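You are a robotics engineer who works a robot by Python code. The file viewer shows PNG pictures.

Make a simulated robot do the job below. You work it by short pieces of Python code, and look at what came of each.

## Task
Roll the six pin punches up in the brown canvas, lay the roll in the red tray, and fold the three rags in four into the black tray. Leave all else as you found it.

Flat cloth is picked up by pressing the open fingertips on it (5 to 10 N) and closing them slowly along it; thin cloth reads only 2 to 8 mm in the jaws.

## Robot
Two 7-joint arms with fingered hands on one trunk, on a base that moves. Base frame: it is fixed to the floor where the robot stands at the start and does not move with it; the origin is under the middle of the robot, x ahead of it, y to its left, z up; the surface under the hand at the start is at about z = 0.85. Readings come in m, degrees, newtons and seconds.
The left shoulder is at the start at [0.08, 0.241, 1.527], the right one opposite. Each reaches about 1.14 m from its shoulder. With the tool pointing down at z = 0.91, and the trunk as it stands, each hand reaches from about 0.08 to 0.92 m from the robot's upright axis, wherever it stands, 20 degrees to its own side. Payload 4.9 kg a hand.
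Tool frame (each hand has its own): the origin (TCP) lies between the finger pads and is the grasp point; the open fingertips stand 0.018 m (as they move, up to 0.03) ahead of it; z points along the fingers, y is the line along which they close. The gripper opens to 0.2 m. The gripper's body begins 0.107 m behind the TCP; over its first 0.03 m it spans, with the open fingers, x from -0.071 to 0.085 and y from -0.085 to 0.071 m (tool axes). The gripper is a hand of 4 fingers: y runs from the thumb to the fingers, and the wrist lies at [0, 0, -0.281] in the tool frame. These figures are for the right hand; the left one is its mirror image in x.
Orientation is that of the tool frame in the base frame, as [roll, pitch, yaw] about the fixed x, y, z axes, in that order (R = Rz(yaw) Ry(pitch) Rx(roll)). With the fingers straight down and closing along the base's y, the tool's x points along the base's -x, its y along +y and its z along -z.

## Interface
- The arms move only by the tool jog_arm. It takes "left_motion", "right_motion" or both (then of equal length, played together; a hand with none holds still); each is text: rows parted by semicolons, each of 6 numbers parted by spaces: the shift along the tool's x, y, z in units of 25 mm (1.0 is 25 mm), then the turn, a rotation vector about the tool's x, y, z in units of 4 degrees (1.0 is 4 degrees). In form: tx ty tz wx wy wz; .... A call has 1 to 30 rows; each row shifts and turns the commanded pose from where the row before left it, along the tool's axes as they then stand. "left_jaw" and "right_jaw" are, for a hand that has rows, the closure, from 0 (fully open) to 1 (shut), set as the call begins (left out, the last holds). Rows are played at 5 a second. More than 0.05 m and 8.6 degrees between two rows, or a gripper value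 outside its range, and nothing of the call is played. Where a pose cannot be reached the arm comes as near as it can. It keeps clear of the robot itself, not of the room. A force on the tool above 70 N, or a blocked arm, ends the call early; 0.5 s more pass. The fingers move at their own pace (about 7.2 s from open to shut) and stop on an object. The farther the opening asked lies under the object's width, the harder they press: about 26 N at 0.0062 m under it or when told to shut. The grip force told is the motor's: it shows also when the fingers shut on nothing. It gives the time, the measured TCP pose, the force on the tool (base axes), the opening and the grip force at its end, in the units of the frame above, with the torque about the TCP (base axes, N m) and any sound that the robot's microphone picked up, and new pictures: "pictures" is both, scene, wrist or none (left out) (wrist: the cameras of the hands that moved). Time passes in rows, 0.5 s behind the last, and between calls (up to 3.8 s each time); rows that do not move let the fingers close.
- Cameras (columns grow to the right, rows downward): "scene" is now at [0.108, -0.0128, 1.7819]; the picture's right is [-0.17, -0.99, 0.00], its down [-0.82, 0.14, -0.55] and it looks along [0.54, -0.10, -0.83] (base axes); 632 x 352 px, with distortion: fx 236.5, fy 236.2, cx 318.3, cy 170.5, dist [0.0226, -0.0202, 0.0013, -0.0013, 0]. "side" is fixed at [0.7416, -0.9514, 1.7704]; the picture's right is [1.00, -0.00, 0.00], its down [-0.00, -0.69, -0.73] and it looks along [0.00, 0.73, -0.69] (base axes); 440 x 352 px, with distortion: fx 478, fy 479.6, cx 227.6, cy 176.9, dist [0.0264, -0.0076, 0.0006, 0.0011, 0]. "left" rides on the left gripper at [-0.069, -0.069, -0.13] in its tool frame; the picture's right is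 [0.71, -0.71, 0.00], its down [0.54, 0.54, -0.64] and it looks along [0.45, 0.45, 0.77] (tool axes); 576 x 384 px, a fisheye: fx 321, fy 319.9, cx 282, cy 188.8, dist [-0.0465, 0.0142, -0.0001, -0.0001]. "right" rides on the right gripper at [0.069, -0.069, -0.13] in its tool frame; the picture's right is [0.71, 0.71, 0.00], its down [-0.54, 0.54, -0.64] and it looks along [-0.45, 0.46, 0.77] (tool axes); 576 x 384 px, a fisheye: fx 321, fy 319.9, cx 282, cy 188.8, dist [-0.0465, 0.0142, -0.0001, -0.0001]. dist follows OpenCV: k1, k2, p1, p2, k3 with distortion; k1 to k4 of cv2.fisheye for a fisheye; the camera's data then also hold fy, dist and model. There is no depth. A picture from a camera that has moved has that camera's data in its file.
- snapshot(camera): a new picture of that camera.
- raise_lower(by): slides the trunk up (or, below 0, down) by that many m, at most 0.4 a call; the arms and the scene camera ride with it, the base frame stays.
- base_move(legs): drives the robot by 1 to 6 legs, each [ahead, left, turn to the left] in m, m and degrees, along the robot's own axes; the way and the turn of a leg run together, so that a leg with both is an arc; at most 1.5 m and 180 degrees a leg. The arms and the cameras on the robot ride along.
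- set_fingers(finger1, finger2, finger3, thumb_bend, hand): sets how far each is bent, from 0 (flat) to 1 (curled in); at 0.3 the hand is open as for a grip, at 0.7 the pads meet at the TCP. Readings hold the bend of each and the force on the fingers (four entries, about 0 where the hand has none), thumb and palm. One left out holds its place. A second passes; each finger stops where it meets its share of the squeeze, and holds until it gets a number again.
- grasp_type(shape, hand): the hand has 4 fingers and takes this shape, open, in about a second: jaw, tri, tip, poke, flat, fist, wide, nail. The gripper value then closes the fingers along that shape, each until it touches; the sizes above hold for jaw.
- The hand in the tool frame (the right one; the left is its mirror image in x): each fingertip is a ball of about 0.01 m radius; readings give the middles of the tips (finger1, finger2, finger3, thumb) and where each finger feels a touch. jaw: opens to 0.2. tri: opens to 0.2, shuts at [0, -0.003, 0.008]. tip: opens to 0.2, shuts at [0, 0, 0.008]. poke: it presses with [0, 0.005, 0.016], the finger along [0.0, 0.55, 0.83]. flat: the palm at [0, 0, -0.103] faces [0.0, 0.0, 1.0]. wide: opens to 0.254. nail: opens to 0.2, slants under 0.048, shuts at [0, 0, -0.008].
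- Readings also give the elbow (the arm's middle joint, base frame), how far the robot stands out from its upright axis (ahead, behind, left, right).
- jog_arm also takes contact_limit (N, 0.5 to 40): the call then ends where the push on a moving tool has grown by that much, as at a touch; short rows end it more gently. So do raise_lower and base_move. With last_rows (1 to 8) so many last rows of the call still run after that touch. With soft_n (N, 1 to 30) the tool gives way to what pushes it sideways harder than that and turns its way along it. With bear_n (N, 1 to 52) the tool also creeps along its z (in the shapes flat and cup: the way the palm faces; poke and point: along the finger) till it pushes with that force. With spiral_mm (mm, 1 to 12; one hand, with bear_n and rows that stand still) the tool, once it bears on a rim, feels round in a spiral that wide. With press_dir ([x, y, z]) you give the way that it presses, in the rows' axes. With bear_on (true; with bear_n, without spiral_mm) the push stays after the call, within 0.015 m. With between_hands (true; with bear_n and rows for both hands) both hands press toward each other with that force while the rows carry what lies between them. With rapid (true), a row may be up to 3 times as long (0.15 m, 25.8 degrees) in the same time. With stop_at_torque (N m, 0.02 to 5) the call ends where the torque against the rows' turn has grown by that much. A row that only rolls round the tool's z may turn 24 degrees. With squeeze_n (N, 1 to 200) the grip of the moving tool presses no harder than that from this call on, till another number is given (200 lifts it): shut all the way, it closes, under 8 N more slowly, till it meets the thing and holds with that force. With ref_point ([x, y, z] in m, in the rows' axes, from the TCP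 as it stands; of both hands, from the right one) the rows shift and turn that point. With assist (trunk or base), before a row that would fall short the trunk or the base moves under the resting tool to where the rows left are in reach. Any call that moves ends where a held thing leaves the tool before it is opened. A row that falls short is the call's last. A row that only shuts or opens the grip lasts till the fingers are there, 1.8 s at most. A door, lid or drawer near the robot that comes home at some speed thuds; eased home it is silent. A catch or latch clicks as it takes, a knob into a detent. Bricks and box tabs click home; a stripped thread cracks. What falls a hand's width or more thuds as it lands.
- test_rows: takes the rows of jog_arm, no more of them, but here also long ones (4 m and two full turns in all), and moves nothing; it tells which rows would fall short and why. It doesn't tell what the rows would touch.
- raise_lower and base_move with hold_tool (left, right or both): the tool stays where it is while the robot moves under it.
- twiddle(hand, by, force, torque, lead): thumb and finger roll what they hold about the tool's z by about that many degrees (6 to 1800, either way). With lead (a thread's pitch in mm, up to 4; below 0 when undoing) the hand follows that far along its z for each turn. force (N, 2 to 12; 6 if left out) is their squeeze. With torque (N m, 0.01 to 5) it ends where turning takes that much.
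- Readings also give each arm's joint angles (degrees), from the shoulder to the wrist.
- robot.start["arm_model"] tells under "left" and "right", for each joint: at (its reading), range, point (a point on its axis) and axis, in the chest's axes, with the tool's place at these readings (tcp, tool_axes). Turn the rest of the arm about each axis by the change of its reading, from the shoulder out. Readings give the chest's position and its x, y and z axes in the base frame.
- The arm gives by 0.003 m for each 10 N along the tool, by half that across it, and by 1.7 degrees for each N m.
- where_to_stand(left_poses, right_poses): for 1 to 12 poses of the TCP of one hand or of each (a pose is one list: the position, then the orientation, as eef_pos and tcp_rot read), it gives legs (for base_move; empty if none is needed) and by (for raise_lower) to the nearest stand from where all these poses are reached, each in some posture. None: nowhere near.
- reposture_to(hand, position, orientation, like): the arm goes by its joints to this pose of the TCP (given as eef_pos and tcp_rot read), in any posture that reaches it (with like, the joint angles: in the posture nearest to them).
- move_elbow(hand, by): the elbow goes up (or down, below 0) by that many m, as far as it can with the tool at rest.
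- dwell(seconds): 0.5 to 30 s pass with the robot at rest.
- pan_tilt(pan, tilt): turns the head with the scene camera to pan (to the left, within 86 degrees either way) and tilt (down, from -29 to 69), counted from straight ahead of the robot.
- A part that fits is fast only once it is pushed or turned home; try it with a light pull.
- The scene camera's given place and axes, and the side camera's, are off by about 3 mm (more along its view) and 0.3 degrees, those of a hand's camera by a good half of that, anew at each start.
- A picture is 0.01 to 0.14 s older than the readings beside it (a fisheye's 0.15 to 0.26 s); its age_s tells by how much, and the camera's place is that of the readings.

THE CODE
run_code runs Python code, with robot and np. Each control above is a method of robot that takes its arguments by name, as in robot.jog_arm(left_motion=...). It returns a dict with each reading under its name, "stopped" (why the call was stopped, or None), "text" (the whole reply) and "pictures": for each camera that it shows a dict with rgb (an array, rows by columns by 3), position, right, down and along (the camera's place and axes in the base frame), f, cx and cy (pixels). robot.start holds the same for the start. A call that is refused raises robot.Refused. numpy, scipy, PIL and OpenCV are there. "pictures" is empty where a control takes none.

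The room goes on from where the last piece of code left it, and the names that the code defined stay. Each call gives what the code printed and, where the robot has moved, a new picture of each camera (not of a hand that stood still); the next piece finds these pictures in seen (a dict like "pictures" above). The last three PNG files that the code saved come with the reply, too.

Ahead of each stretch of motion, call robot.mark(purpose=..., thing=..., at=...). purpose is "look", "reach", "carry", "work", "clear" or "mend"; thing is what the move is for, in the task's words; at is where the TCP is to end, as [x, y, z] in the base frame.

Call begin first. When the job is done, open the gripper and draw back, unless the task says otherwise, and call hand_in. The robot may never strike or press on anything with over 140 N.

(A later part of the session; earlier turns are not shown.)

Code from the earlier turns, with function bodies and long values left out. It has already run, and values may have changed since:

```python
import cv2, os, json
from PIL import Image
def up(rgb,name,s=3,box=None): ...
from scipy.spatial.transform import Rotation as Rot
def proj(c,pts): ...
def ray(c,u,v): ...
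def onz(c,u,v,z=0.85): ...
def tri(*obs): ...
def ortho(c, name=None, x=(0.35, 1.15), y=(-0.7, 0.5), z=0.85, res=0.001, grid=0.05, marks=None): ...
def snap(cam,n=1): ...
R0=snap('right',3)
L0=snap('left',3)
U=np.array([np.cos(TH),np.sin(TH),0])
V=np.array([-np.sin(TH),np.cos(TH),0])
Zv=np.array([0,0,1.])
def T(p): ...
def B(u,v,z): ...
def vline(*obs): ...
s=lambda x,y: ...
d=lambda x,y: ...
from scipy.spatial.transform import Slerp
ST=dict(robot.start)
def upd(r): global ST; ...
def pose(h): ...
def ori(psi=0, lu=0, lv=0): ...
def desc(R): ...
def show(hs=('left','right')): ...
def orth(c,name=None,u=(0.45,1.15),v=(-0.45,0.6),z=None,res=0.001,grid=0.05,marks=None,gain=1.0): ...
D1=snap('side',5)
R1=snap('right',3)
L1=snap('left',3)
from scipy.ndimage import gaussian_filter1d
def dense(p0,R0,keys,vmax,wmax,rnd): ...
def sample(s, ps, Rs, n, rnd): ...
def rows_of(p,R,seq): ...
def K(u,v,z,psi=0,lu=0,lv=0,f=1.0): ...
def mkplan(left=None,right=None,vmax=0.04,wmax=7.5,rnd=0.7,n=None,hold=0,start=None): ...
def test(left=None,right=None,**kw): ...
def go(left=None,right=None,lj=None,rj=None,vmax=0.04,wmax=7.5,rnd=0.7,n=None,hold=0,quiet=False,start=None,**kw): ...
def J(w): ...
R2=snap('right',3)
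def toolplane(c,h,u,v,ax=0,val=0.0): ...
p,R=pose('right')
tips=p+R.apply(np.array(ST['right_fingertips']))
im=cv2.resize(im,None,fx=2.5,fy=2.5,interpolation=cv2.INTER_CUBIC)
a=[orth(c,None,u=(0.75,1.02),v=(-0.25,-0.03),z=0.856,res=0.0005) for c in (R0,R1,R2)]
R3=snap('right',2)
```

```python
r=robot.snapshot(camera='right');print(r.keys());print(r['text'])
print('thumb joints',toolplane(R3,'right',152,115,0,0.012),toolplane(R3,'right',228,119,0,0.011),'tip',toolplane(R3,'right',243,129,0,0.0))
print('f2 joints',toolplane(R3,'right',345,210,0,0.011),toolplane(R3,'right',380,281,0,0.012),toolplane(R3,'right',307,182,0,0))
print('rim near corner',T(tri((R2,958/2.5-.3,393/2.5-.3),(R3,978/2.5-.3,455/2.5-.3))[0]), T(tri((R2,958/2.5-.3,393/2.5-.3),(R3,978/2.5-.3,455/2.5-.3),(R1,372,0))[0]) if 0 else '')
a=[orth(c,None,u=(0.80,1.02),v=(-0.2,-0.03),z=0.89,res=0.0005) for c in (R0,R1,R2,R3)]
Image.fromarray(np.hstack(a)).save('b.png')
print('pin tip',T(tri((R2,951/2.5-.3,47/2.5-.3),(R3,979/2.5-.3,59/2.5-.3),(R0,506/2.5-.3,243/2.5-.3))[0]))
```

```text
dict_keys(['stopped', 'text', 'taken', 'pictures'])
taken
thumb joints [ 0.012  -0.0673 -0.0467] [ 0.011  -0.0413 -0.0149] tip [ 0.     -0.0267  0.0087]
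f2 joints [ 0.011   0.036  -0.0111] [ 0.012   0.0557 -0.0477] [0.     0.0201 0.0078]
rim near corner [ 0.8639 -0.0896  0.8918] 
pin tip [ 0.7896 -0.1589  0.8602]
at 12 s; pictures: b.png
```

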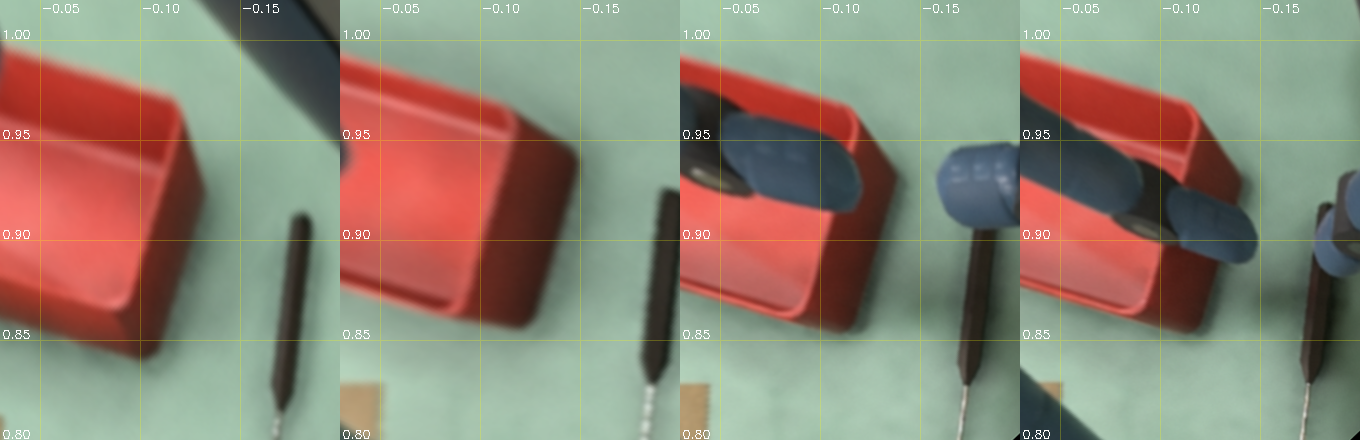

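```python
r=go(right=[K(0.886,-0.1695,0.886,83.5)],vmax=0.02,rnd=0.4)
print(ST['right_fingertips'])
r=go(right=[K(0.886,-0.1695,0.864,83.5)],vmax=0.003,rnd=0,contact_limit=5)
print(ST['right_fingertips'])
```

```text
t 12.9 stopped None
right uvz [ 0.8855 -0.1695  0.8855] psi,lu,lv [83.4  0.2  0.2] F [0.7, 0.6, 0.3] w 0.0264 grip 0.1 ff [0.0, 0.0, 0.1, 0.0, 0.1, 0.1] 
    elbow [ 0.6062 -0.4722  1.243 ] q [33.8, 50.7, -92.9, 83.1, 51.0, -83.4, -31.1]
    err right [-0.0005 -0.     -0.0005] 0.3 rows 3
    ["right joints allow a turn about the tool's z of: [230.0, -150.0]"]
[[0.1452, 0.0, -0.0124], [0.0004, 0.022, 0.0077], [-0.1456, 0.0004, -0.0123], [0.0, -0.0234, 0.008]]
t 15.1 stopped stopped in row 8 (right hand): the force on the tool changed by as much as was asked; the commanded pose now lies on the row's line, as far along as the tool got
right uvz [ 0.8871 -0.1692  0.8692] psi,lu,lv [83.4  0.1  0.1] F [1.6, -0.6, 1.7] w 0.0267 grip 0.0 ff [0.0, 0.1, 0.0, 0.0, 0.5, 0.0] 
    elbow [ 0.6051 -0.4663  1.238 ] q [33.1, 49.8, -92.9, 80.9, 50.2, -81.9, -31.9]
    err right [0.0011 0.0003 0.0052] 0.17 rows 8
    ["right joints allow a turn about the tool's z of: [230.0, -150.0]", "stopped in row 8 (right hand): the force on the tool changed by as much as was asked; the commanded pose now lies on the row's line, as far along as the tool got"]
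[[0.1452, 0.0, -0.0124], [0.0004, 0.022, 0.0077], [-0.1456, 0.0004, -0.0123], [0.0, -0.0234, 0.008]]
at 15 s; pictures: scene, right, side
```

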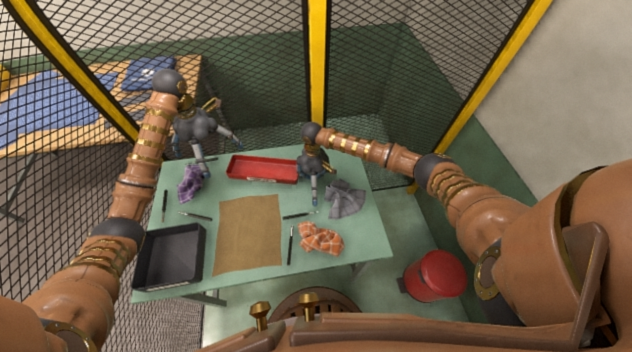

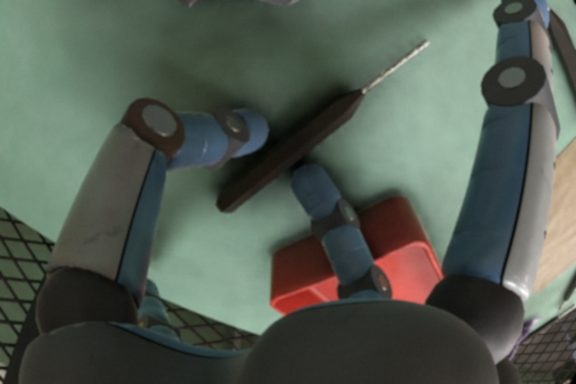

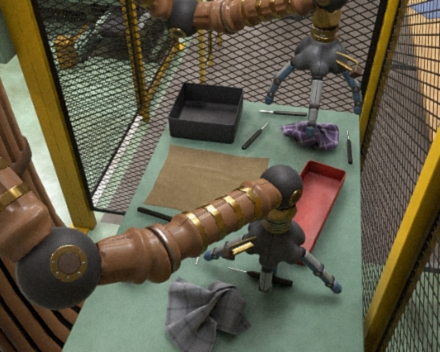

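```python
ZT=0.851
def still(n): return '; '.join(['0 0 0 0 0 0']*n)
def grip(h,j,n=4,**kw):
    hs=[h] if isinstance(h,str) else h
    a={}
    for x in hs: a[x+'_motion']=still(n);a[x+'_jaw']=float(j)
    r=upd(robot.jog_arm(**a,**kw));show(tuple(hs))
    for x in hs: print('   tips',ST[x+'_fingertips'])
    return r
r=grip('right',1.0,4,squeeze_n=12)
robot.mark(purpose='carry',thing='pin punch',at=list(B(0.66,0.14,0.872)))
p,R=pose('right');r=go(right=[(p+[0,0,0.06],R)],vmax=0.015)
print(ST['right_fingertips'])
```

```text
t 17.2 stopped None
right uvz [ 0.8868 -0.1692  0.869 ] psi,lu,lv [83.4  0.1  0.1] F [-1.1, 2.1, 1.3] w 0.0096 grip 11.6 ff [0.1, 9.2, 0.1, 0.1, 9.1, 0.0] 
    elbow [ 0.6041 -0.4665  1.237 ] q [33.2, 49.8, -93.0, 80.9, 50.2, -81.9, -31.9]
   tips [[0.1234, 0.0006, 0.0024], [0.0003, 0.0132, 0.0066], [-0.119, -0.0003, 0.0039], [-0.0003, -0.0135, 0.0068]]
t 18.9 stopped None
right uvz [ 0.8862 -0.1692  0.929 ] psi,lu,lv [83.4  0.1  0.1] F [0.3, 0.3, -0.8] w 0.0096 grip 11.9 ff [0.1, 8.9, 0.0, 0.0, 9.0, 0.0] 
    elbow [ 0.6099 -0.4816  1.253 ] q [34.7, 52.1, -90.7, 87.8, 52.0, -88.0, -29.7]
    err right [-0.0006 -0.      0.    ] 0.0 rows 6
    ["right joints allow a turn about the tool's z of: [230.0, -150.0]"]
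[[0.1167, 0.0006, 0.0063], [0.0003, 0.0132, 0.0066], [-0.1157, 0.0006, 0.0071], [-0.0003, -0.0135, 0.0068]]
at 19 s; pictures: scene, right, side
```

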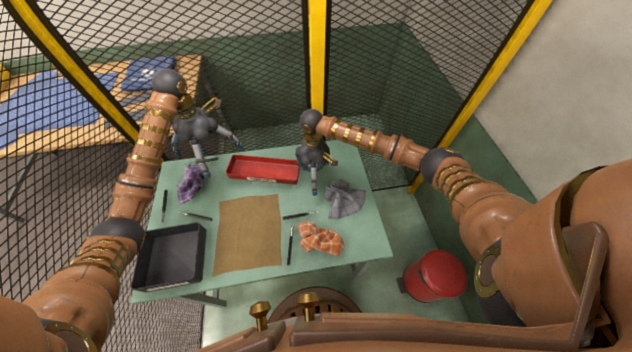

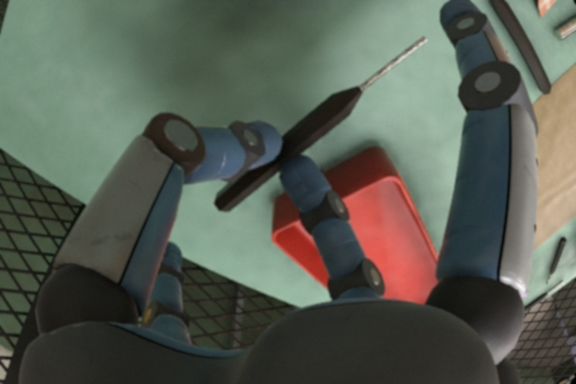

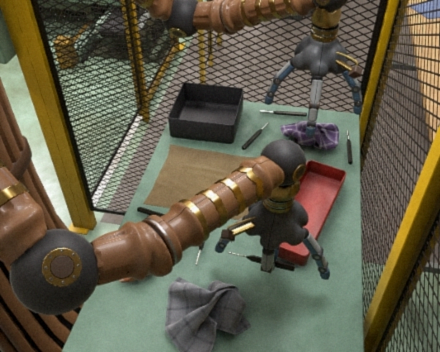

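```python
a=[orth(c,None,u=(0.48,0.80),v=(0.25,0.56),z=0.912,res=0.0007,gain=g) for c,g in ((L0,1.6),(L1,1.6),(D1,1.6))]
b=[orth(c,None,u=(0.48,0.80),v=(0.25,0.56),z=0.851,res=0.0007,gain=g) for c,g in ((L0,1.6),(L1,1.6),(D1,1.6))]
Image.fromarray(np.vstack([np.hstack(a),np.hstack(b)])).save('a.png')
test(left=[K(1.03,0.32,0.96,47.6),K(1.0655,0.321,0.869,47.6,-4)],right=[K(0.80,-0.08,0.95,55),K(0.658,0.10,0.93,0),K(0.658,0.10,0.872,0)])
```

```text
15 rows: every row is in reach
left fingertips at the last pose, as now bent (base frame): [[1.171, 0.038, 0.868], [1.192, 0.192, 0.868], [1.038, 0.213, 0.857], [1.017, 0.058, 0.857]]
right fingertips at the last pose, as now bent (base frame): [[0.687, 0.095, 0.866], [0.679, -0.022, 0.865], [0.646, -0.133, 0.864], [0.654, -0.017, 0.865]]
at 19 s; pictures: scene, side, a.png
```

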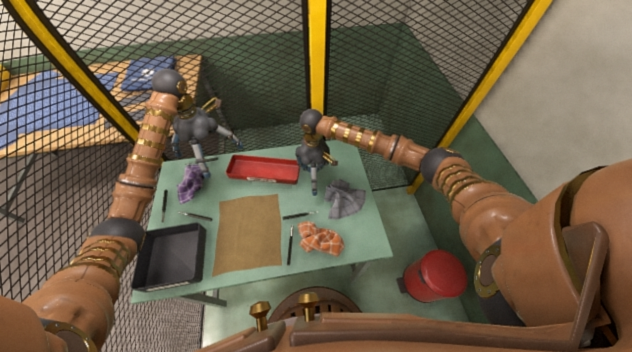

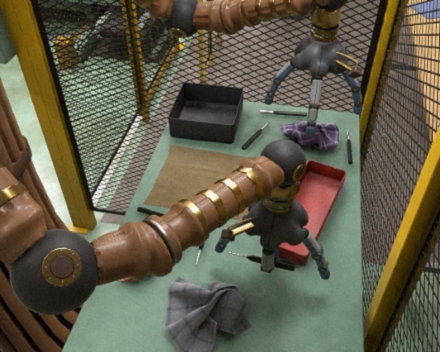

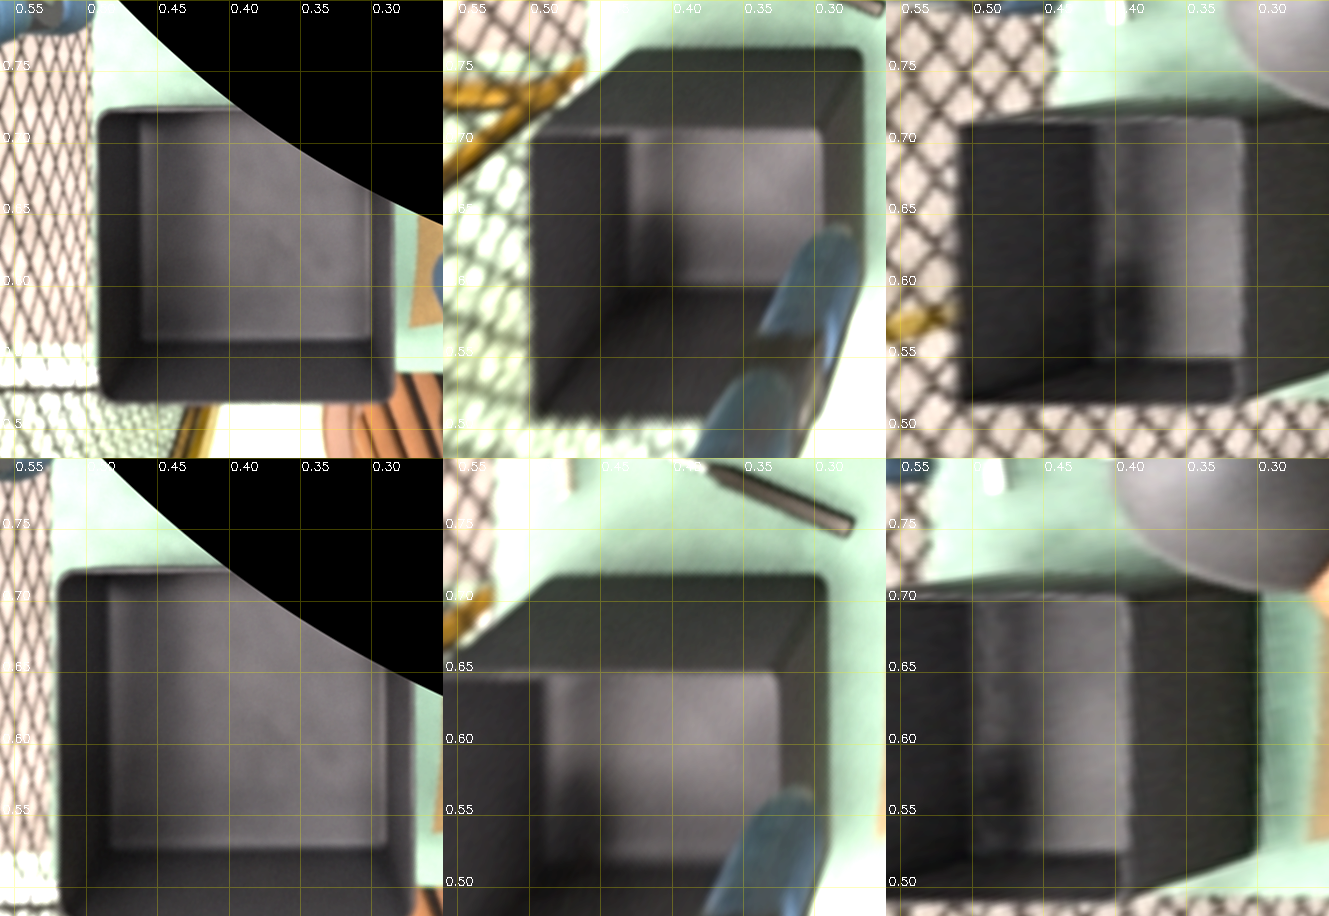

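```python
robot.mark(purpose='carry',thing='pin punch',at=list(B(0.658,0.10,0.872)))
r=go(left=[K(1.02,0.32,0.965,47.6,-4)],right=[K(0.80,-0.08,0.955,55),K(0.67,0.08,0.935,5),K(0.658,0.10,0.89,0)],lj=J(0.044),n=17)
print(ST['left_fingertips'],ST['right_fingertips'])
L2=snap('left',2);R4=snap('right',2)
Image.fromarray(np.hstack([orth(L2,None,u=(0.9,1.15),v=(0.2,0.55),z=0.8565,res=0.0005),orth(L1,None,u=(0.9,1.15),v=(0.2,0.55),z=0.8565,res=0.0005)])).save('a.png')
```

```text
t 23.4 stopped None
left uvz [1.0183 0.3199 0.9663] psi,lu,lv [47.7 -3.7  0.1] F [-1.3, -1.1, 0.5] w 0.0446 grip 0.0 ff [0.0, 0.0, 0.1, 0.0, 0.0, 0.0] 
    elbow [0.5871 0.3933 1.265 ] q [44.4, 52.1, -68.1, 67.2, 46.1, -88.1, 62.4]
right uvz [0.6593 0.0999 0.89  ] psi,lu,lv [ 0.1 -0.1 -0.2] F [0.3, 1.5, -2.8] w 0.0096 grip 11.5 ff [0.0, 8.8, 0.0, 0.0, 8.9, 0.0] 
    elbow [ 0.5178 -0.2931  1.137 ] q [5.1, 27.7, -75.4, 93.8, 26.9, -99.8, 73.2]
    err left [-0.0017 -0.0001  0.0013] 0.34 rows 17
    err right [ 0.0013 -0.0001  0.    ] 0.24 rows 17
    ["left joints allow a turn about the tool's z of: [240.0, -120.0]", "right joints allow a turn about the tool's z of: [110.0, -280.0]"]
[[-0.0312, -0.0001, 0.008], [-0.0004, 0.0308, 0.0076], [0.0308, 0.0003, 0.0084], [-0.0002, -0.032, 0.0086]] [[0.1167, 0.0006, 0.0063], [-0.0003, 0.0133, 0.0083], [-0.1157, 0.0006, 0.0071], [-0.0003, -0.0135, 0.0068]]
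at 23 s; pictures: scene, right, left, side, a.png
```

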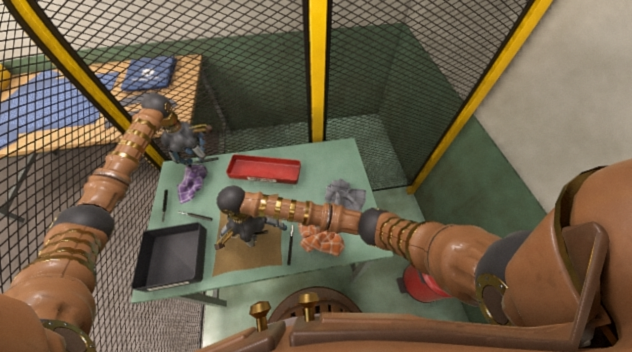

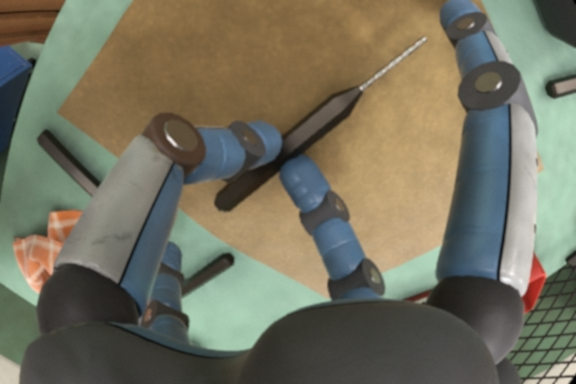

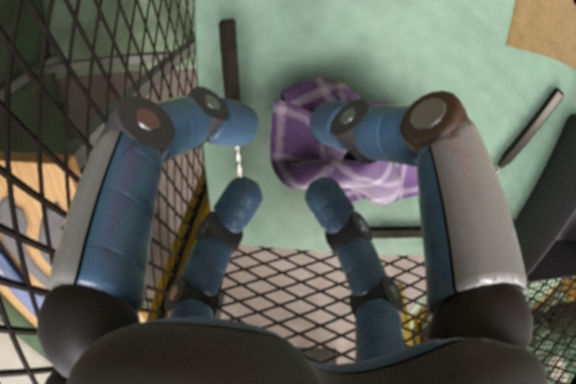

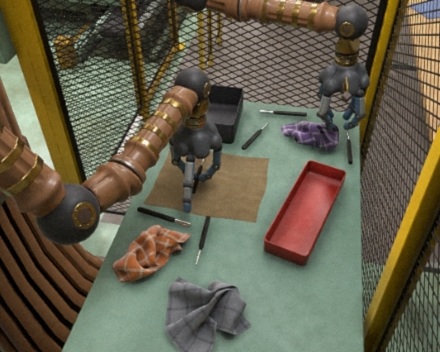

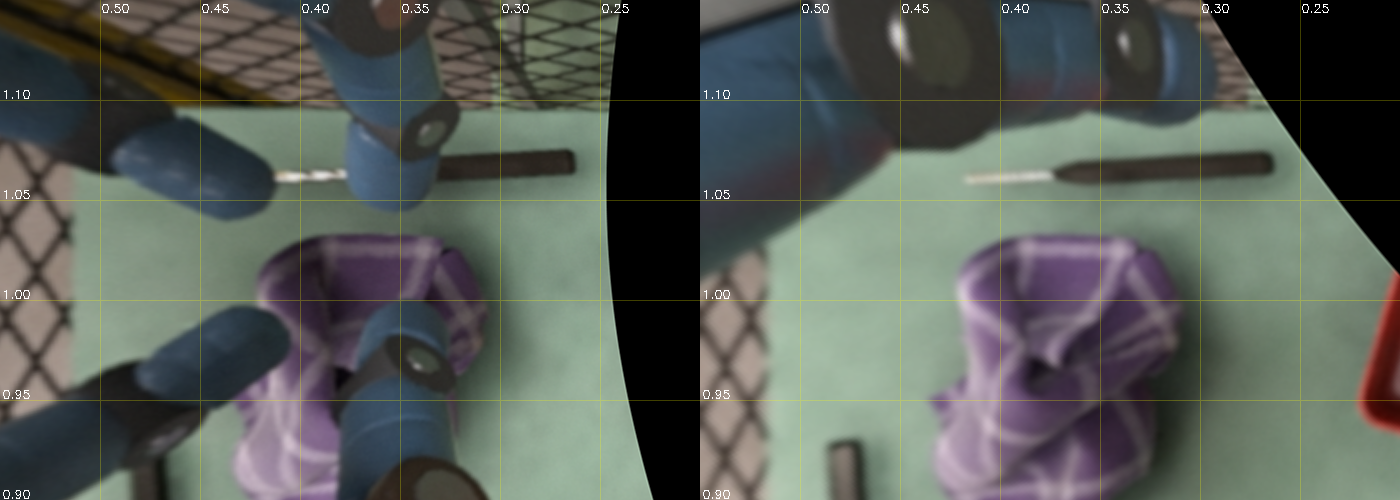

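```python
print(toolplane(R4,'right',222,204,2,0.0125),toolplane(R4,'right',427,38,2,0.0125),toolplane(R4,'right',361,90,2,0.0125))
def plane_img(c,P0,a,b,na,nb,res):
    I,Jj=np.meshgrid(np.arange(nb),np.arange(na),indexing='ij')
    pts=P0+Jj.ravel()[:,None]*res*a+I.ravel()[:,None]*res*b
    uv=proj(c,pts).astype(np.float32)
    return cv2.remap(np.ascontiguousarray(c['rgb']),uv[:,0].reshape(I.shape),uv[:,1].reshape(I.shape),cv2.INTER_CUBIC)
def hp(im):
    g=cv2.cvtColor(im,cv2.COLOR_RGB2GRAY).astype(np.float32);g=cv2.GaussianBlur(g,(0,0),1.5)-cv2.GaussianBlur(g,(0,0),7);return g
def ncc(a,b): a=a-a.mean();b=b-b.mean();return float((a*b).sum()/np.sqrt((a*a).sum()*(b*b).sum()+1e-9))
# left fence from the two left-hand views
res=[]
for vv in np.arange(0.54,0.63,0.005):
    A=plane_img(L1,B(0.85,vv,0.80),U,-Zv,130,100,0.001);Bq=plane_img(L2,B(0.85,vv,0.80),U,-Zv,130,100,0.001)
    res.append((round(vv,3),round(ncc(hp(A),hp(Bq)),2)))
print(res)
res=[]
for uu in np.arange(1.10,1.20,0.005):
    A=plane_img(R1,B(uu,0.03,0.80),-V,-Zv,120,120,0.001);Bq=plane_img(R2,B(uu,0.03,0.80),-V,-Zv,120,120,0.001);C=plane_img(R3,B(uu,0.03,0.80),-V,-Zv,120,120,0.001)
    A2=plane_img(R1,B(uu,-0.29,0.80),-V,-Zv,120,120,0.001);B2=plane_img(R2,B(uu,-0.29,0.80),-V,-Zv,120,120,0.001)
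    res.append((round(uu,3),round(ncc(hp(A),hp(Bq)),2),round(ncc(hp(A2),hp(B2)),2)))
print(res)
Image.fromarray(np.vstack([plane_img(c,B(1.14,0.6,1.1),-V,-Zv,1100,400,0.001) for c in (R1,R2,L2)])).save('a.png')
```

```text
[-0.0488 -0.0013  0.0125] [ 0.0996 -0.0014  0.0125] [ 0.0567 -0.0011  0.0125]
[(np.float64(0.54), -0.04), (np.float64(0.545), 0.0), (np.float64(0.55), 0.01), (np.float64(0.555), -0.05), (np.float64(0.56), -0.07), (np.float64(0.565), -0.07), (np.float64(0.57), -0.07), (np.float64(0.575), -0.08), (np.float64(0.58), -0.09), (np.float64(0.585), -0.06), (np.float64(0.59), -0.04), (np.float64(0.595), -0.0), (np.float64(0.6), 0.04), (np.float64(0.605), 0.03), (np.float64(0.61), -0.04), (np.float64(0.615), -0.04), (np.float64(0.62), -0.03), (np.float64(0.625), -0.11)]
[(np.float64(1.1), -0.01, -0.09), (np.float64(1.105), -0.03, -0.06), (np.float64(1.11), -0.02, -0.03), (np.float64(1.115), -0.01, 0.05), (np.float64(1.12), 0.04, 0.11), (np.float64(1.125), 0.04, 0.12), (np.float64(1.13), 0.04, 0.04), (np.float64(1.135), 0.06, -0.02), (np.float64(1.14), 0.14, -0.05), (np.float64(1.145), 0.1, -0.0), (np.float64(1.15), -0.0, -0.06), (np.float64(1.155), -0.05, -0.01), (np.float64(1.16), -0.08, 0.01), (np.float64(1.165), -0.06, 0.04), (np.float64(1.17), -0.04, 0.11), (np.float64(1.175), -0.01, 0.17), (np.float64(1.18), 0.03, 0.15), (np.float64(1.185), 0.05, 0.12), (np.float64(1.19), 0.07, 0.05), (np.float64(1.195), 0.09, 0.0)]
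at 23 s; pictures: a.png
```

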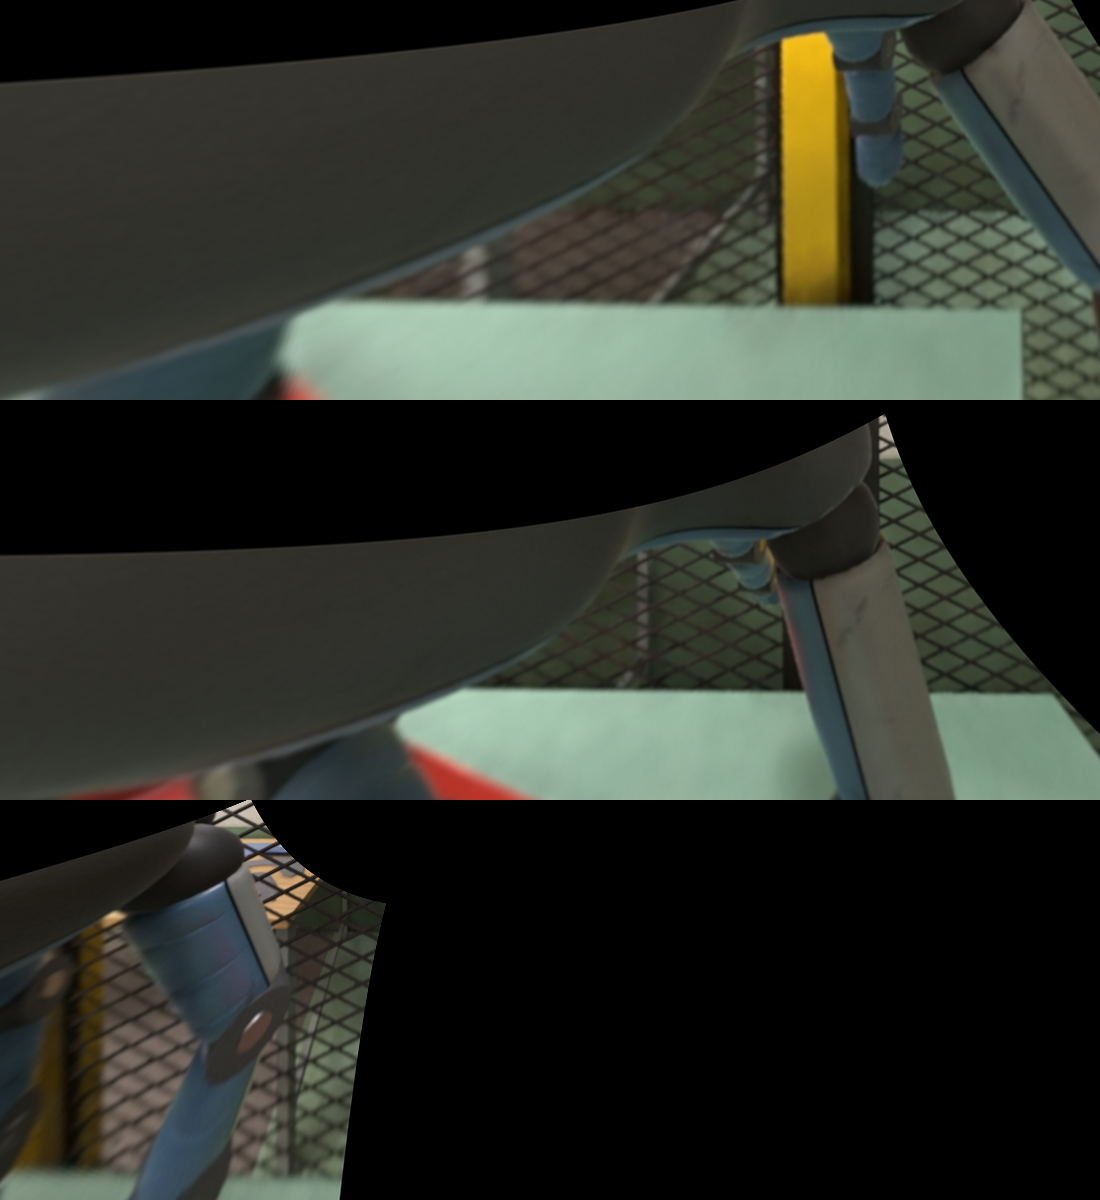

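```python
A=plane_img(R1,B(1.14,-0.28,0.89),-V,-Zv,500,400,0.00025);Bq=plane_img(R2,B(1.14,0.03,0.92),-V,-Zv,500,400,0.00025);C=plane_img(L2,B(1.14,0.38,0.83),-V,-Zv,500,400,0.00025)
Image.fromarray(np.clip(np.hstack([A,Bq,C])*1.6,0,255).astype(np.uint8)).save('a.png')
for im,c in ((A,R1),(Bq,R2),(C,L2)):
    g=cv2.cvtColor(im,cv2.COLOR_RGB2GRAY).astype(np.float32);g=np.log(g+5);g-=cv2.GaussianBlur(g,(0,0),25);g*=np.outer(np.hanning(400),np.hanning(500))
    F=np.abs(np.fft.fftshift(np.fft.fft2(g,(4096,4096))));F[2048-15:2048+15,:]=0;F[:2048]=0
    o=[]
    for sl in (slice(0,2040),slice(2056,4096)):
        i,j=np.unravel_index(F[:,sl].argmax(),F[:,sl].shape);j+=sl.start;o.append((round(4096*0.00025/(i-2048),4),round(4096*0.00025/(j-2048),4)))
    print(T(c['position']),o)
```

```text
[ 0.789  -0.4083  1.2132] [(np.float64(0.025), np.float64(-0.0512)), (np.float64(0.0256), np.float64(0.0512))]
[ 0.8071 -0.2346  1.0903] [(np.float64(0.025), np.float64(-0.0445)), (np.float64(0.0125), np.float64(0.025))]
[1.0143 0.2229 1.0962] [(np.float64(0.0256), np.float64(-0.0488)), (np.float64(0.0263), np.float64(0.0539))]
at 23 s; pictures: a.png
```

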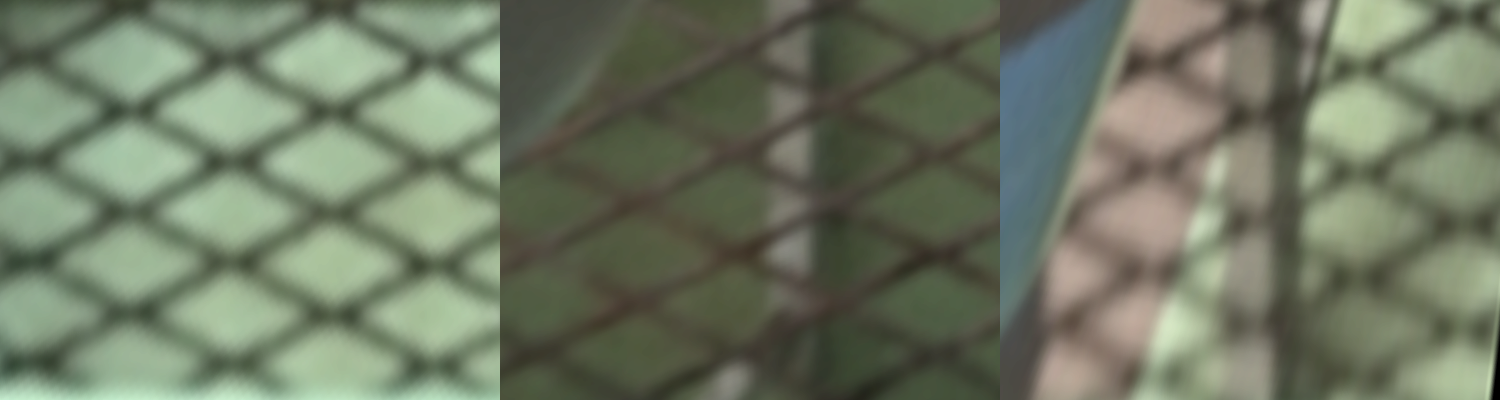

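```python
r=go(left=[K(1.058,0.321,0.925,47.6,-5),K(1.063,0.321,0.884,47.6,-5)],right=[K(0.658,0.10,0.8715,0)],vmax=0.02)
print(ST['left_fingertips'],ST['right_fingertips'])
```

```text
t 25.3 stopped None
left uvz [1.0634 0.3215 0.8839] psi,lu,lv [47.7 -5.2 -0.2] F [0.1, -1.4, -0.2] w 0.0446 grip 0.0 ff [0.0, 0.0, 0.1, 0.0, 0.0, 0.0] 
    elbow [0.6322 0.3355 1.275 ] q [32.7, 53.3, -64.3, 43.6, 46.4, -73.5, 54.9]
right uvz [0.6577 0.1004 0.8718] psi,lu,lv [-0.4 -0.  -0.1] F [1.0, 1.6, -1.7] w 0.0096 grip 11.7 ff [0.1, 8.9, 0.0, 0.1, 9.0, 0.1] 
    elbow [ 0.5115 -0.2923  1.134 ] q [4.8, 26.8, -75.4, 91.8, 26.0, -97.9, 73.0]
    err left [ 0.0004  0.0005 -0.0001] 0.35 rows 7
    err right [-0.0003  0.0004  0.0003] 0.41 rows 7
    ["left joints allow a turn about the tool's z of: [230.0, -120.0]", "right joints allow a turn about the tool's z of: [110.0, -280.0]"]
[[-0.0312, -0.0001, 0.008], [-0.0004, 0.0308, 0.0076], [0.0308, 0.0003, 0.0084], [-0.0002, -0.032, 0.0086]] [[0.1167, 0.0006, 0.0063], [-0.0003, 0.0133, 0.0083], [-0.1157, 0.0006, 0.0071], [-0.0003, -0.0135, 0.0068]]
at 25 s; pictures: scene, right, left, side
```

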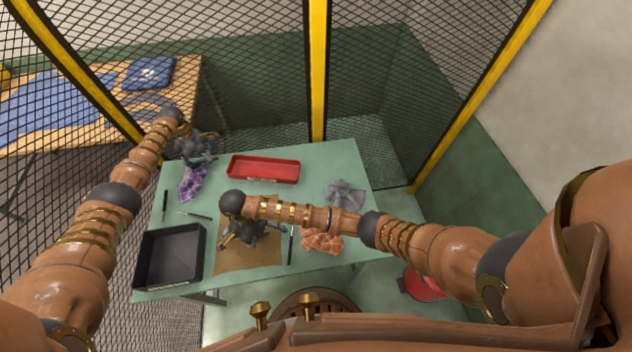

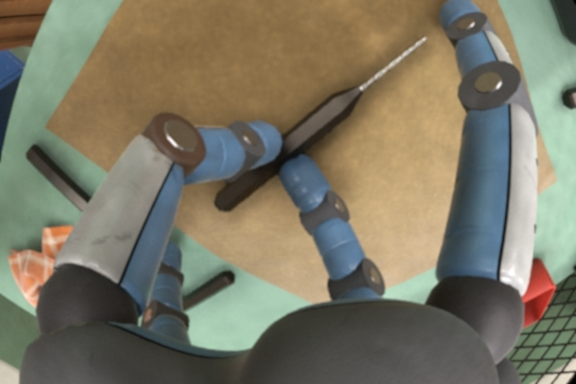

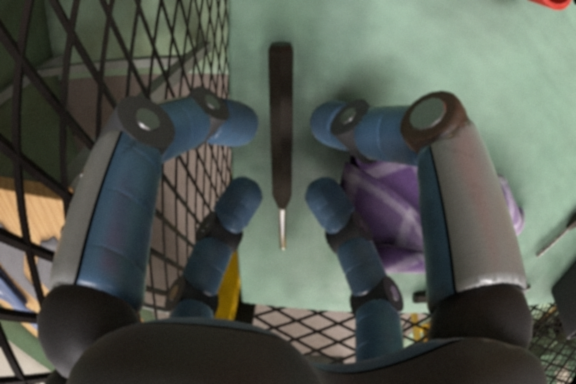

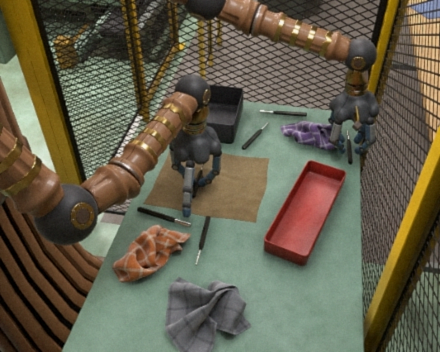

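```python
p,R=pose('right')
r=go(left=[K(1.0645,0.321,0.8695,47.6,-5)],right=[(p,R)],rj=J(0.022),vmax=0.004,rnd=0,contact_limit=6)
print(ST['left_fingertips'],ST['right_fingertips'])
```

```text
t 26.6 stopped None
left uvz [1.0656 0.3203 0.871 ] psi,lu,lv [47.3 -5.   0.2] F [-1.1, -1.7, 3.8] w 0.0449 grip 0.0 ff [0.1, 0.0, 1.0, 0.1, 2.7, 0.0] 
    elbow [0.6406 0.3227 1.279 ] q [30.3, 53.8, -63.2, 38.6, 47.5, -71.2, 52.4]
right uvz [0.6574 0.1005 0.8716] psi,lu,lv [-0.4 -0.  -0.1] F [1.0, 0.4, -0.3] w 0.0228 grip 0.1 ff [0.0, 0.1, 0.0, 0.0, 0.0, 0.0] 
    elbow [ 0.5123 -0.2911  1.134 ] q [4.7, 26.9, -75.4, 91.7, 26.0, -97.8, 73.0]
    err left [ 0.0011 -0.0007  0.0015] 0.37 rows 4
    err right [-0.0003  0.     -0.0002] 0.0 rows 4
    ["left joints allow a turn about the tool's z of: [230.0, -120.0]", "right joints allow a turn about the tool's z of: [110.0, -280.0]"]
[[-0.0312, -0.0001, 0.008], [-0.0004, 0.0308, 0.0076], [0.0308, 0.0003, 0.0084], [-0.0002, -0.032, 0.0086]] [[0.1409, 0.0003, -0.0086], [-0.0006, 0.0196, 0.0079], [-0.1409, 0.0002, -0.0086], [0.0005, -0.0199, 0.0082]]
at 27 s; pictures: scene, right, left, side
```

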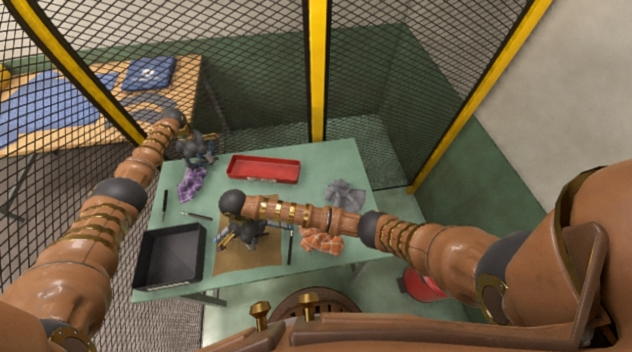

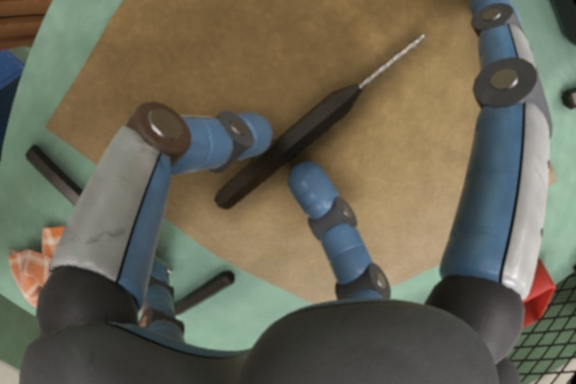

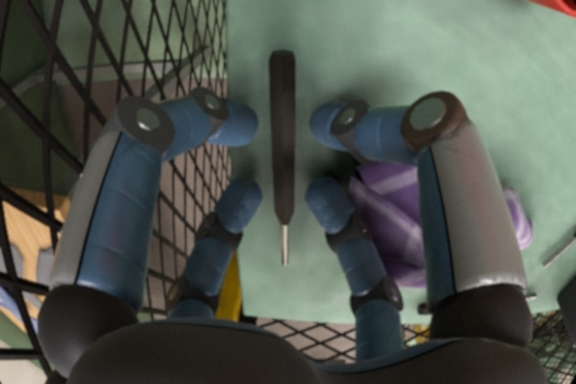

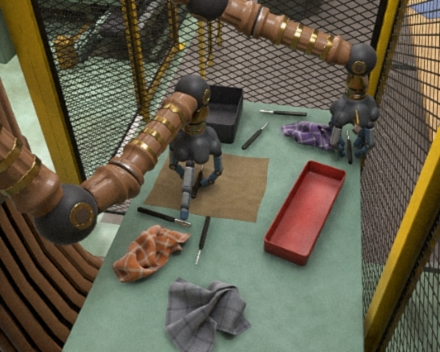

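```python
robot.mark(purpose='reach',thing='pin punch',at=list(B(0.713,-0.066,0.869)))
p,R=pose('left')
r=go(left=[(p,R)],right=[K(0.658,0.10,0.91,0,f=0.6),K(0.70,-0.06,0.95,20)],lj=1.0,squeeze_n=18)
print(ST['left_fingertips'])
```

```text
t 28.7 stopped None
left uvz [1.066  0.3202 0.8709] psi,lu,lv [47.3 -5.1  0.2] F [-1.1, -1.2, 3.1] w 0.0185 grip 17.7 ff [16.3, 16.1, 12.7, 0.0, 13.2, 0.1] 
    elbow [0.6404 0.3237 1.278 ] q [30.5, 53.7, -63.2, 38.8, 47.4, -71.1, 52.3]
right uvz [ 0.7005 -0.0596  0.9509] psi,lu,lv [20.2 -0.   0.1] F [-0.4, -1.6, -0.3] w 0.0228 grip 0.1 ff [0.0, 0.0, 0.0, 0.0, 0.0, 0.0] 
    elbow [ 0.5013 -0.4151  1.141 ] q [36.8, 30.2, -90.8, 111.2, 31.6, -107.7, 44.2]
    err left [ 0.0004 -0.0001 -0.0001] 0.14 rows 8
    err right [0.0005 0.0004 0.0009] 0.22 rows 8
    ["left joints allow a turn about the tool's z of: [230.0, -120.0]", "right joints allow a turn about the tool's z of: [150.0, -260.0]"]
[[-0.0142, 0.0033, 0.0064], [-0.002, 0.0138, 0.0067], [0.0138, -0.0036, 0.005], [0.0001, -0.0155, 0.0058]]
at 29 s; pictures: scene, right, left, side
```

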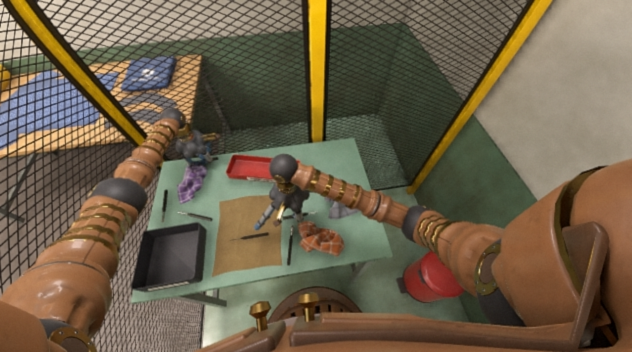

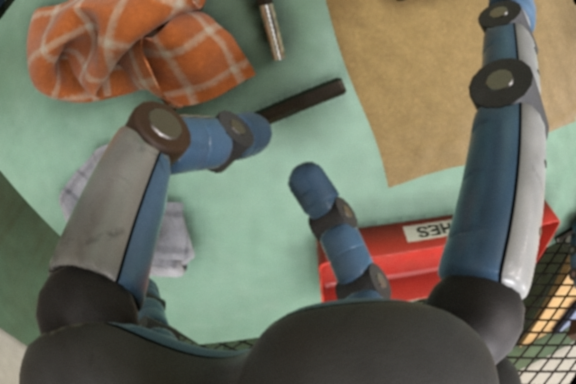

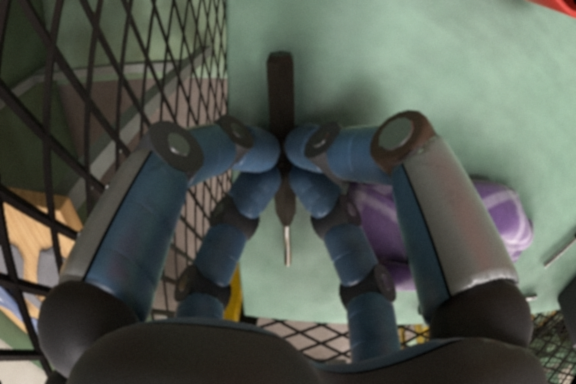

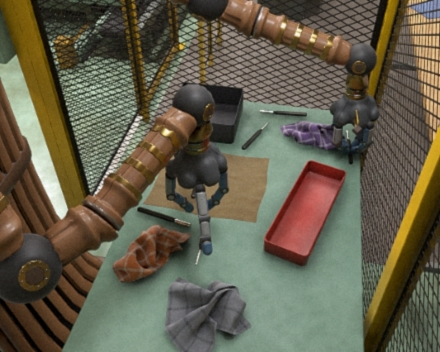

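```python
R5=snap('right',2)
robot.mark(purpose='carry',thing='pin punch',at=list(B(0.646,0.103,0.882)))
r=go(left=[K(1.06,0.32,0.90,47.4,-5,f=0.5),K(1.03,0.315,0.955,47.4,-3),K(0.90,0.27,0.96,46)],vmax=0.035)
print(ST['left_fingertips'])
Image.fromarray(np.hstack([orth(c,None,u=(0.49,0.78),v=(-0.2,0.05),z=0.8565,res=0.0005) for c in (R0,R4,R5)])).save('a.png')
```

```text
t 31.2 stopped None
left uvz [0.8991 0.2692 0.959 ] psi,lu,lv [46.2 -0.1  0.1] F [-0.4, -1.9, -2.3] w 0.0175 grip 17.9 ff [18.7, 17.3, 13.9, 0.0, 13.9, 0.1] 
    elbow [0.5031 0.4024 1.203 ] q [56.8, 42.0, -75.5, 90.3, 41.0, -99.6, 69.0]
    err left [-0.0009 -0.0008 -0.001 ] 0.28 rows 10
    ["left joints allow a turn about the tool's z of: [260.0, -120.0]"]
[[-0.0137, 0.0043, 0.0075], [-0.0028, 0.0139, 0.006], [0.0133, -0.004, 0.0045], [-0.0002, -0.0138, 0.0049]]
at 31 s; pictures: scene, left, side, a.png
```

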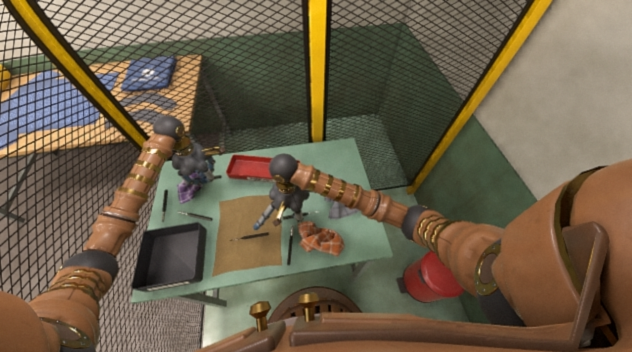

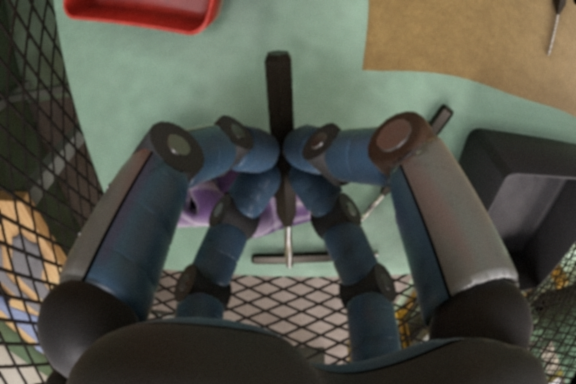

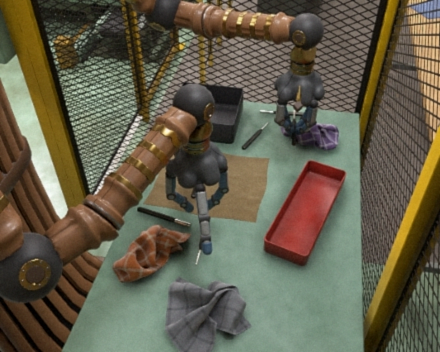

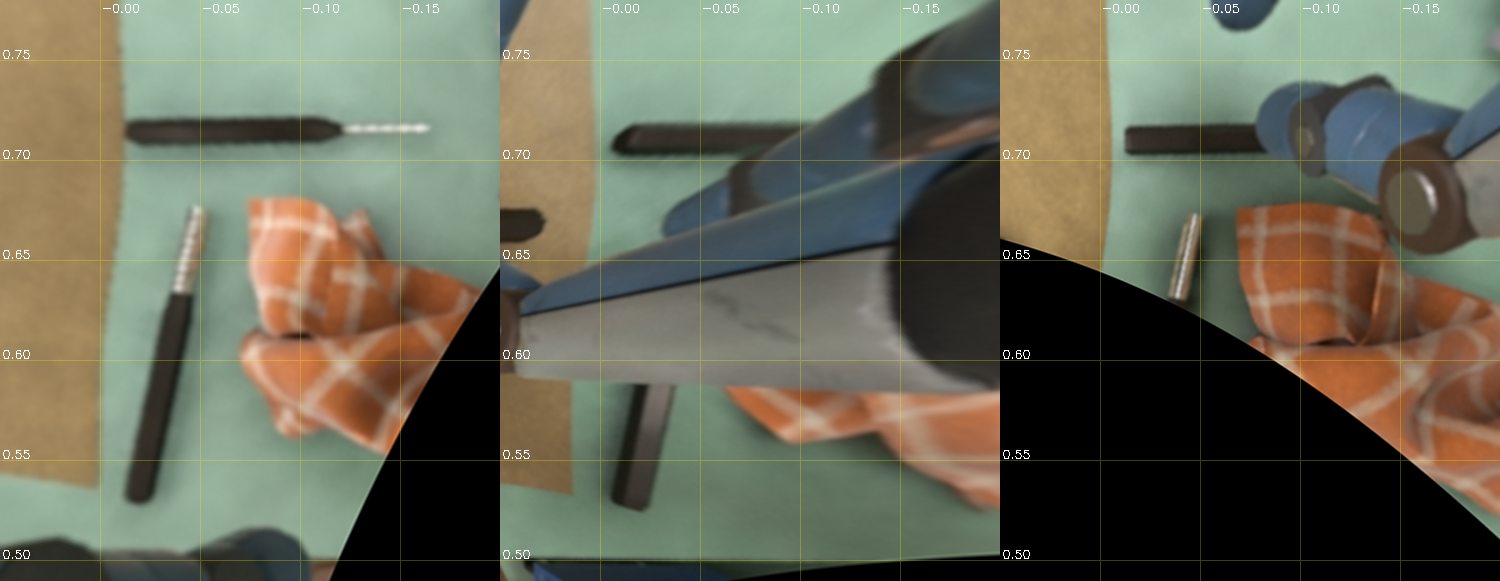

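```python
robot.mark(purpose='reach',thing='pin punch',at=list(B(0.7105,-0.067,0.869)))
r=upd(robot.grasp_type(shape='jaw',hand='right'))
r=go(right=[K(0.7105,-0.067,0.93,-44.5)],rj=J(0.044),n=15,quiet=True)
r=go(right=[K(0.7105,-0.067,0.88,-44.5)],vmax=0.02)
print(ST['right_fingertips'])
```

```text
t 36.8 stopped None
right uvz [ 0.7108 -0.067   0.8796] psi,lu,lv [-44.4  -0.2   0.1] F [-0.3, 2.4, 0.0] w 0.0452 grip 0.0 ff [0.0, 0.0, 0.0, 0.1, 0.1, 0.0] 
    elbow [ 0.4043 -0.3453  1.093 ] q [38.1, 12.4, -79.2, 103.2, 12.3, -104.9, 88.3]
    err right [ 0.0003  0.     -0.0004] 0.24 rows 5
    ["right joints allow a turn about the tool's z of: [90.0, -320.0]"]
[[0.0315, -0.0003, 0.0072], [0.0004, 0.0311, 0.0073], [-0.0305, 0.001, 0.0082], [-0.0003, -0.032, 0.0076]]
at 37 s; pictures: scene, right, side
```

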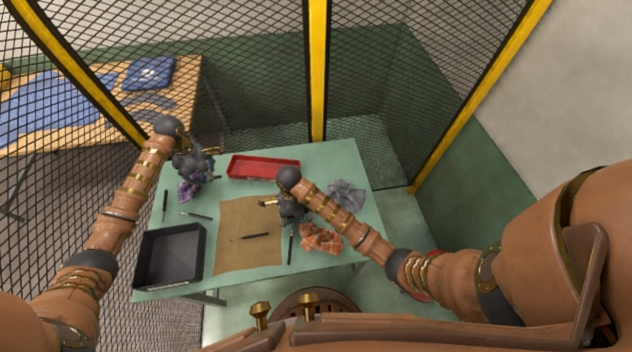

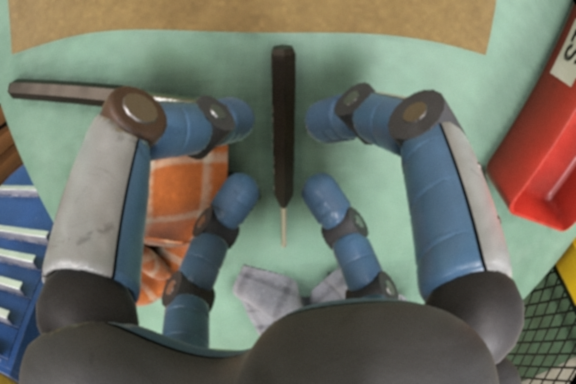

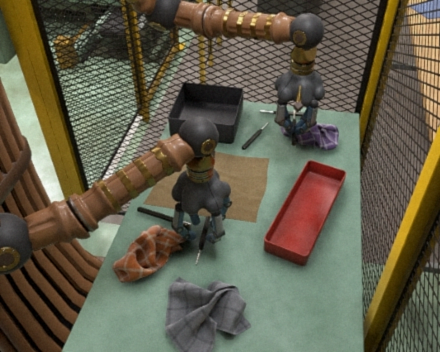

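```python
r=go(right=[K(0.7105,-0.067,0.8685,-44.5)],vmax=0.004,rnd=0,contact_limit=6)
r=grip('right',1.0,4,squeeze_n=14)
robot.mark(purpose='carry',thing='pin punch',at=list(B(0.646,0.103,0.884)))
r=go(right=[K(0.7105,-0.067,0.895,-44.5,f=0.4),K(0.705,-0.05,0.945,-15),K(0.67,0.04,0.945,80),K(0.646,0.103,0.92,135),K(0.646,0.103,0.895,135,f=0.5)],wmax=8)
R6=snap('right',2)
```

```text
t 37.9 stopped None
right uvz [ 0.7103 -0.0667  0.869 ] psi,lu,lv [-44.3  -0.3  -0. ] F [0.4, 2.3, 1.8] w 0.0452 grip 0.1 ff [0.1, 0.0, 0.0, 0.0, 1.4, 0.0] 
    elbow [ 0.3998 -0.343   1.092 ] q [38.8, 11.7, -79.6, 102.1, 11.6, -103.5, 87.4]
    err right [-0.0002  0.0003  0.0005] 0.35 rows 3
    ["right joints allow a turn about the tool's z of: [90.0, -320.0]"]
t 40.4 stopped None
right uvz [ 0.7106 -0.0668  0.8695] psi,lu,lv [-44.4  -0.4  -0.1] F [1.5, 0.7, 4.2] w 0.0215 grip 13.5 ff [11.6, 11.0, 9.9, 0.0, 10.6, 0.0] 
    elbow [ 0.3998 -0.343   1.092 ] q [38.8, 11.7, -79.6, 102.1, 11.5, -103.5, 87.4]
   tips [[0.015, 0.0024, 0.0052], [0.0035, 0.0146, 0.0049], [-0.0141, -0.0034, 0.0038], [0.0002, -0.0162, 0.0062]]
t 46.3 stopped None
right uvz [0.6459 0.1034 0.8947] psi,lu,lv [ 1.349e+02  4.000e-01 -1.000e-01] F [1.5, 1.2, 0.2] w 0.0205 grip 14.6 ff [8.6, 9.6, 8.7, 0.0, 8.7, 0.0] 
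    elbow [ 0.6475 -0.3082  1.247 ] q [5.7, 51.9, -101.6, 94.9, 51.0, -83.8, -39.8]
    err right [-0.0001  0.0004 -0.0003] 0.46 rows 27
    ["right joints allow a turn about the tool's z of: [250.0, -150.0]"]
at 46 s; pictures: scene, right, side
```

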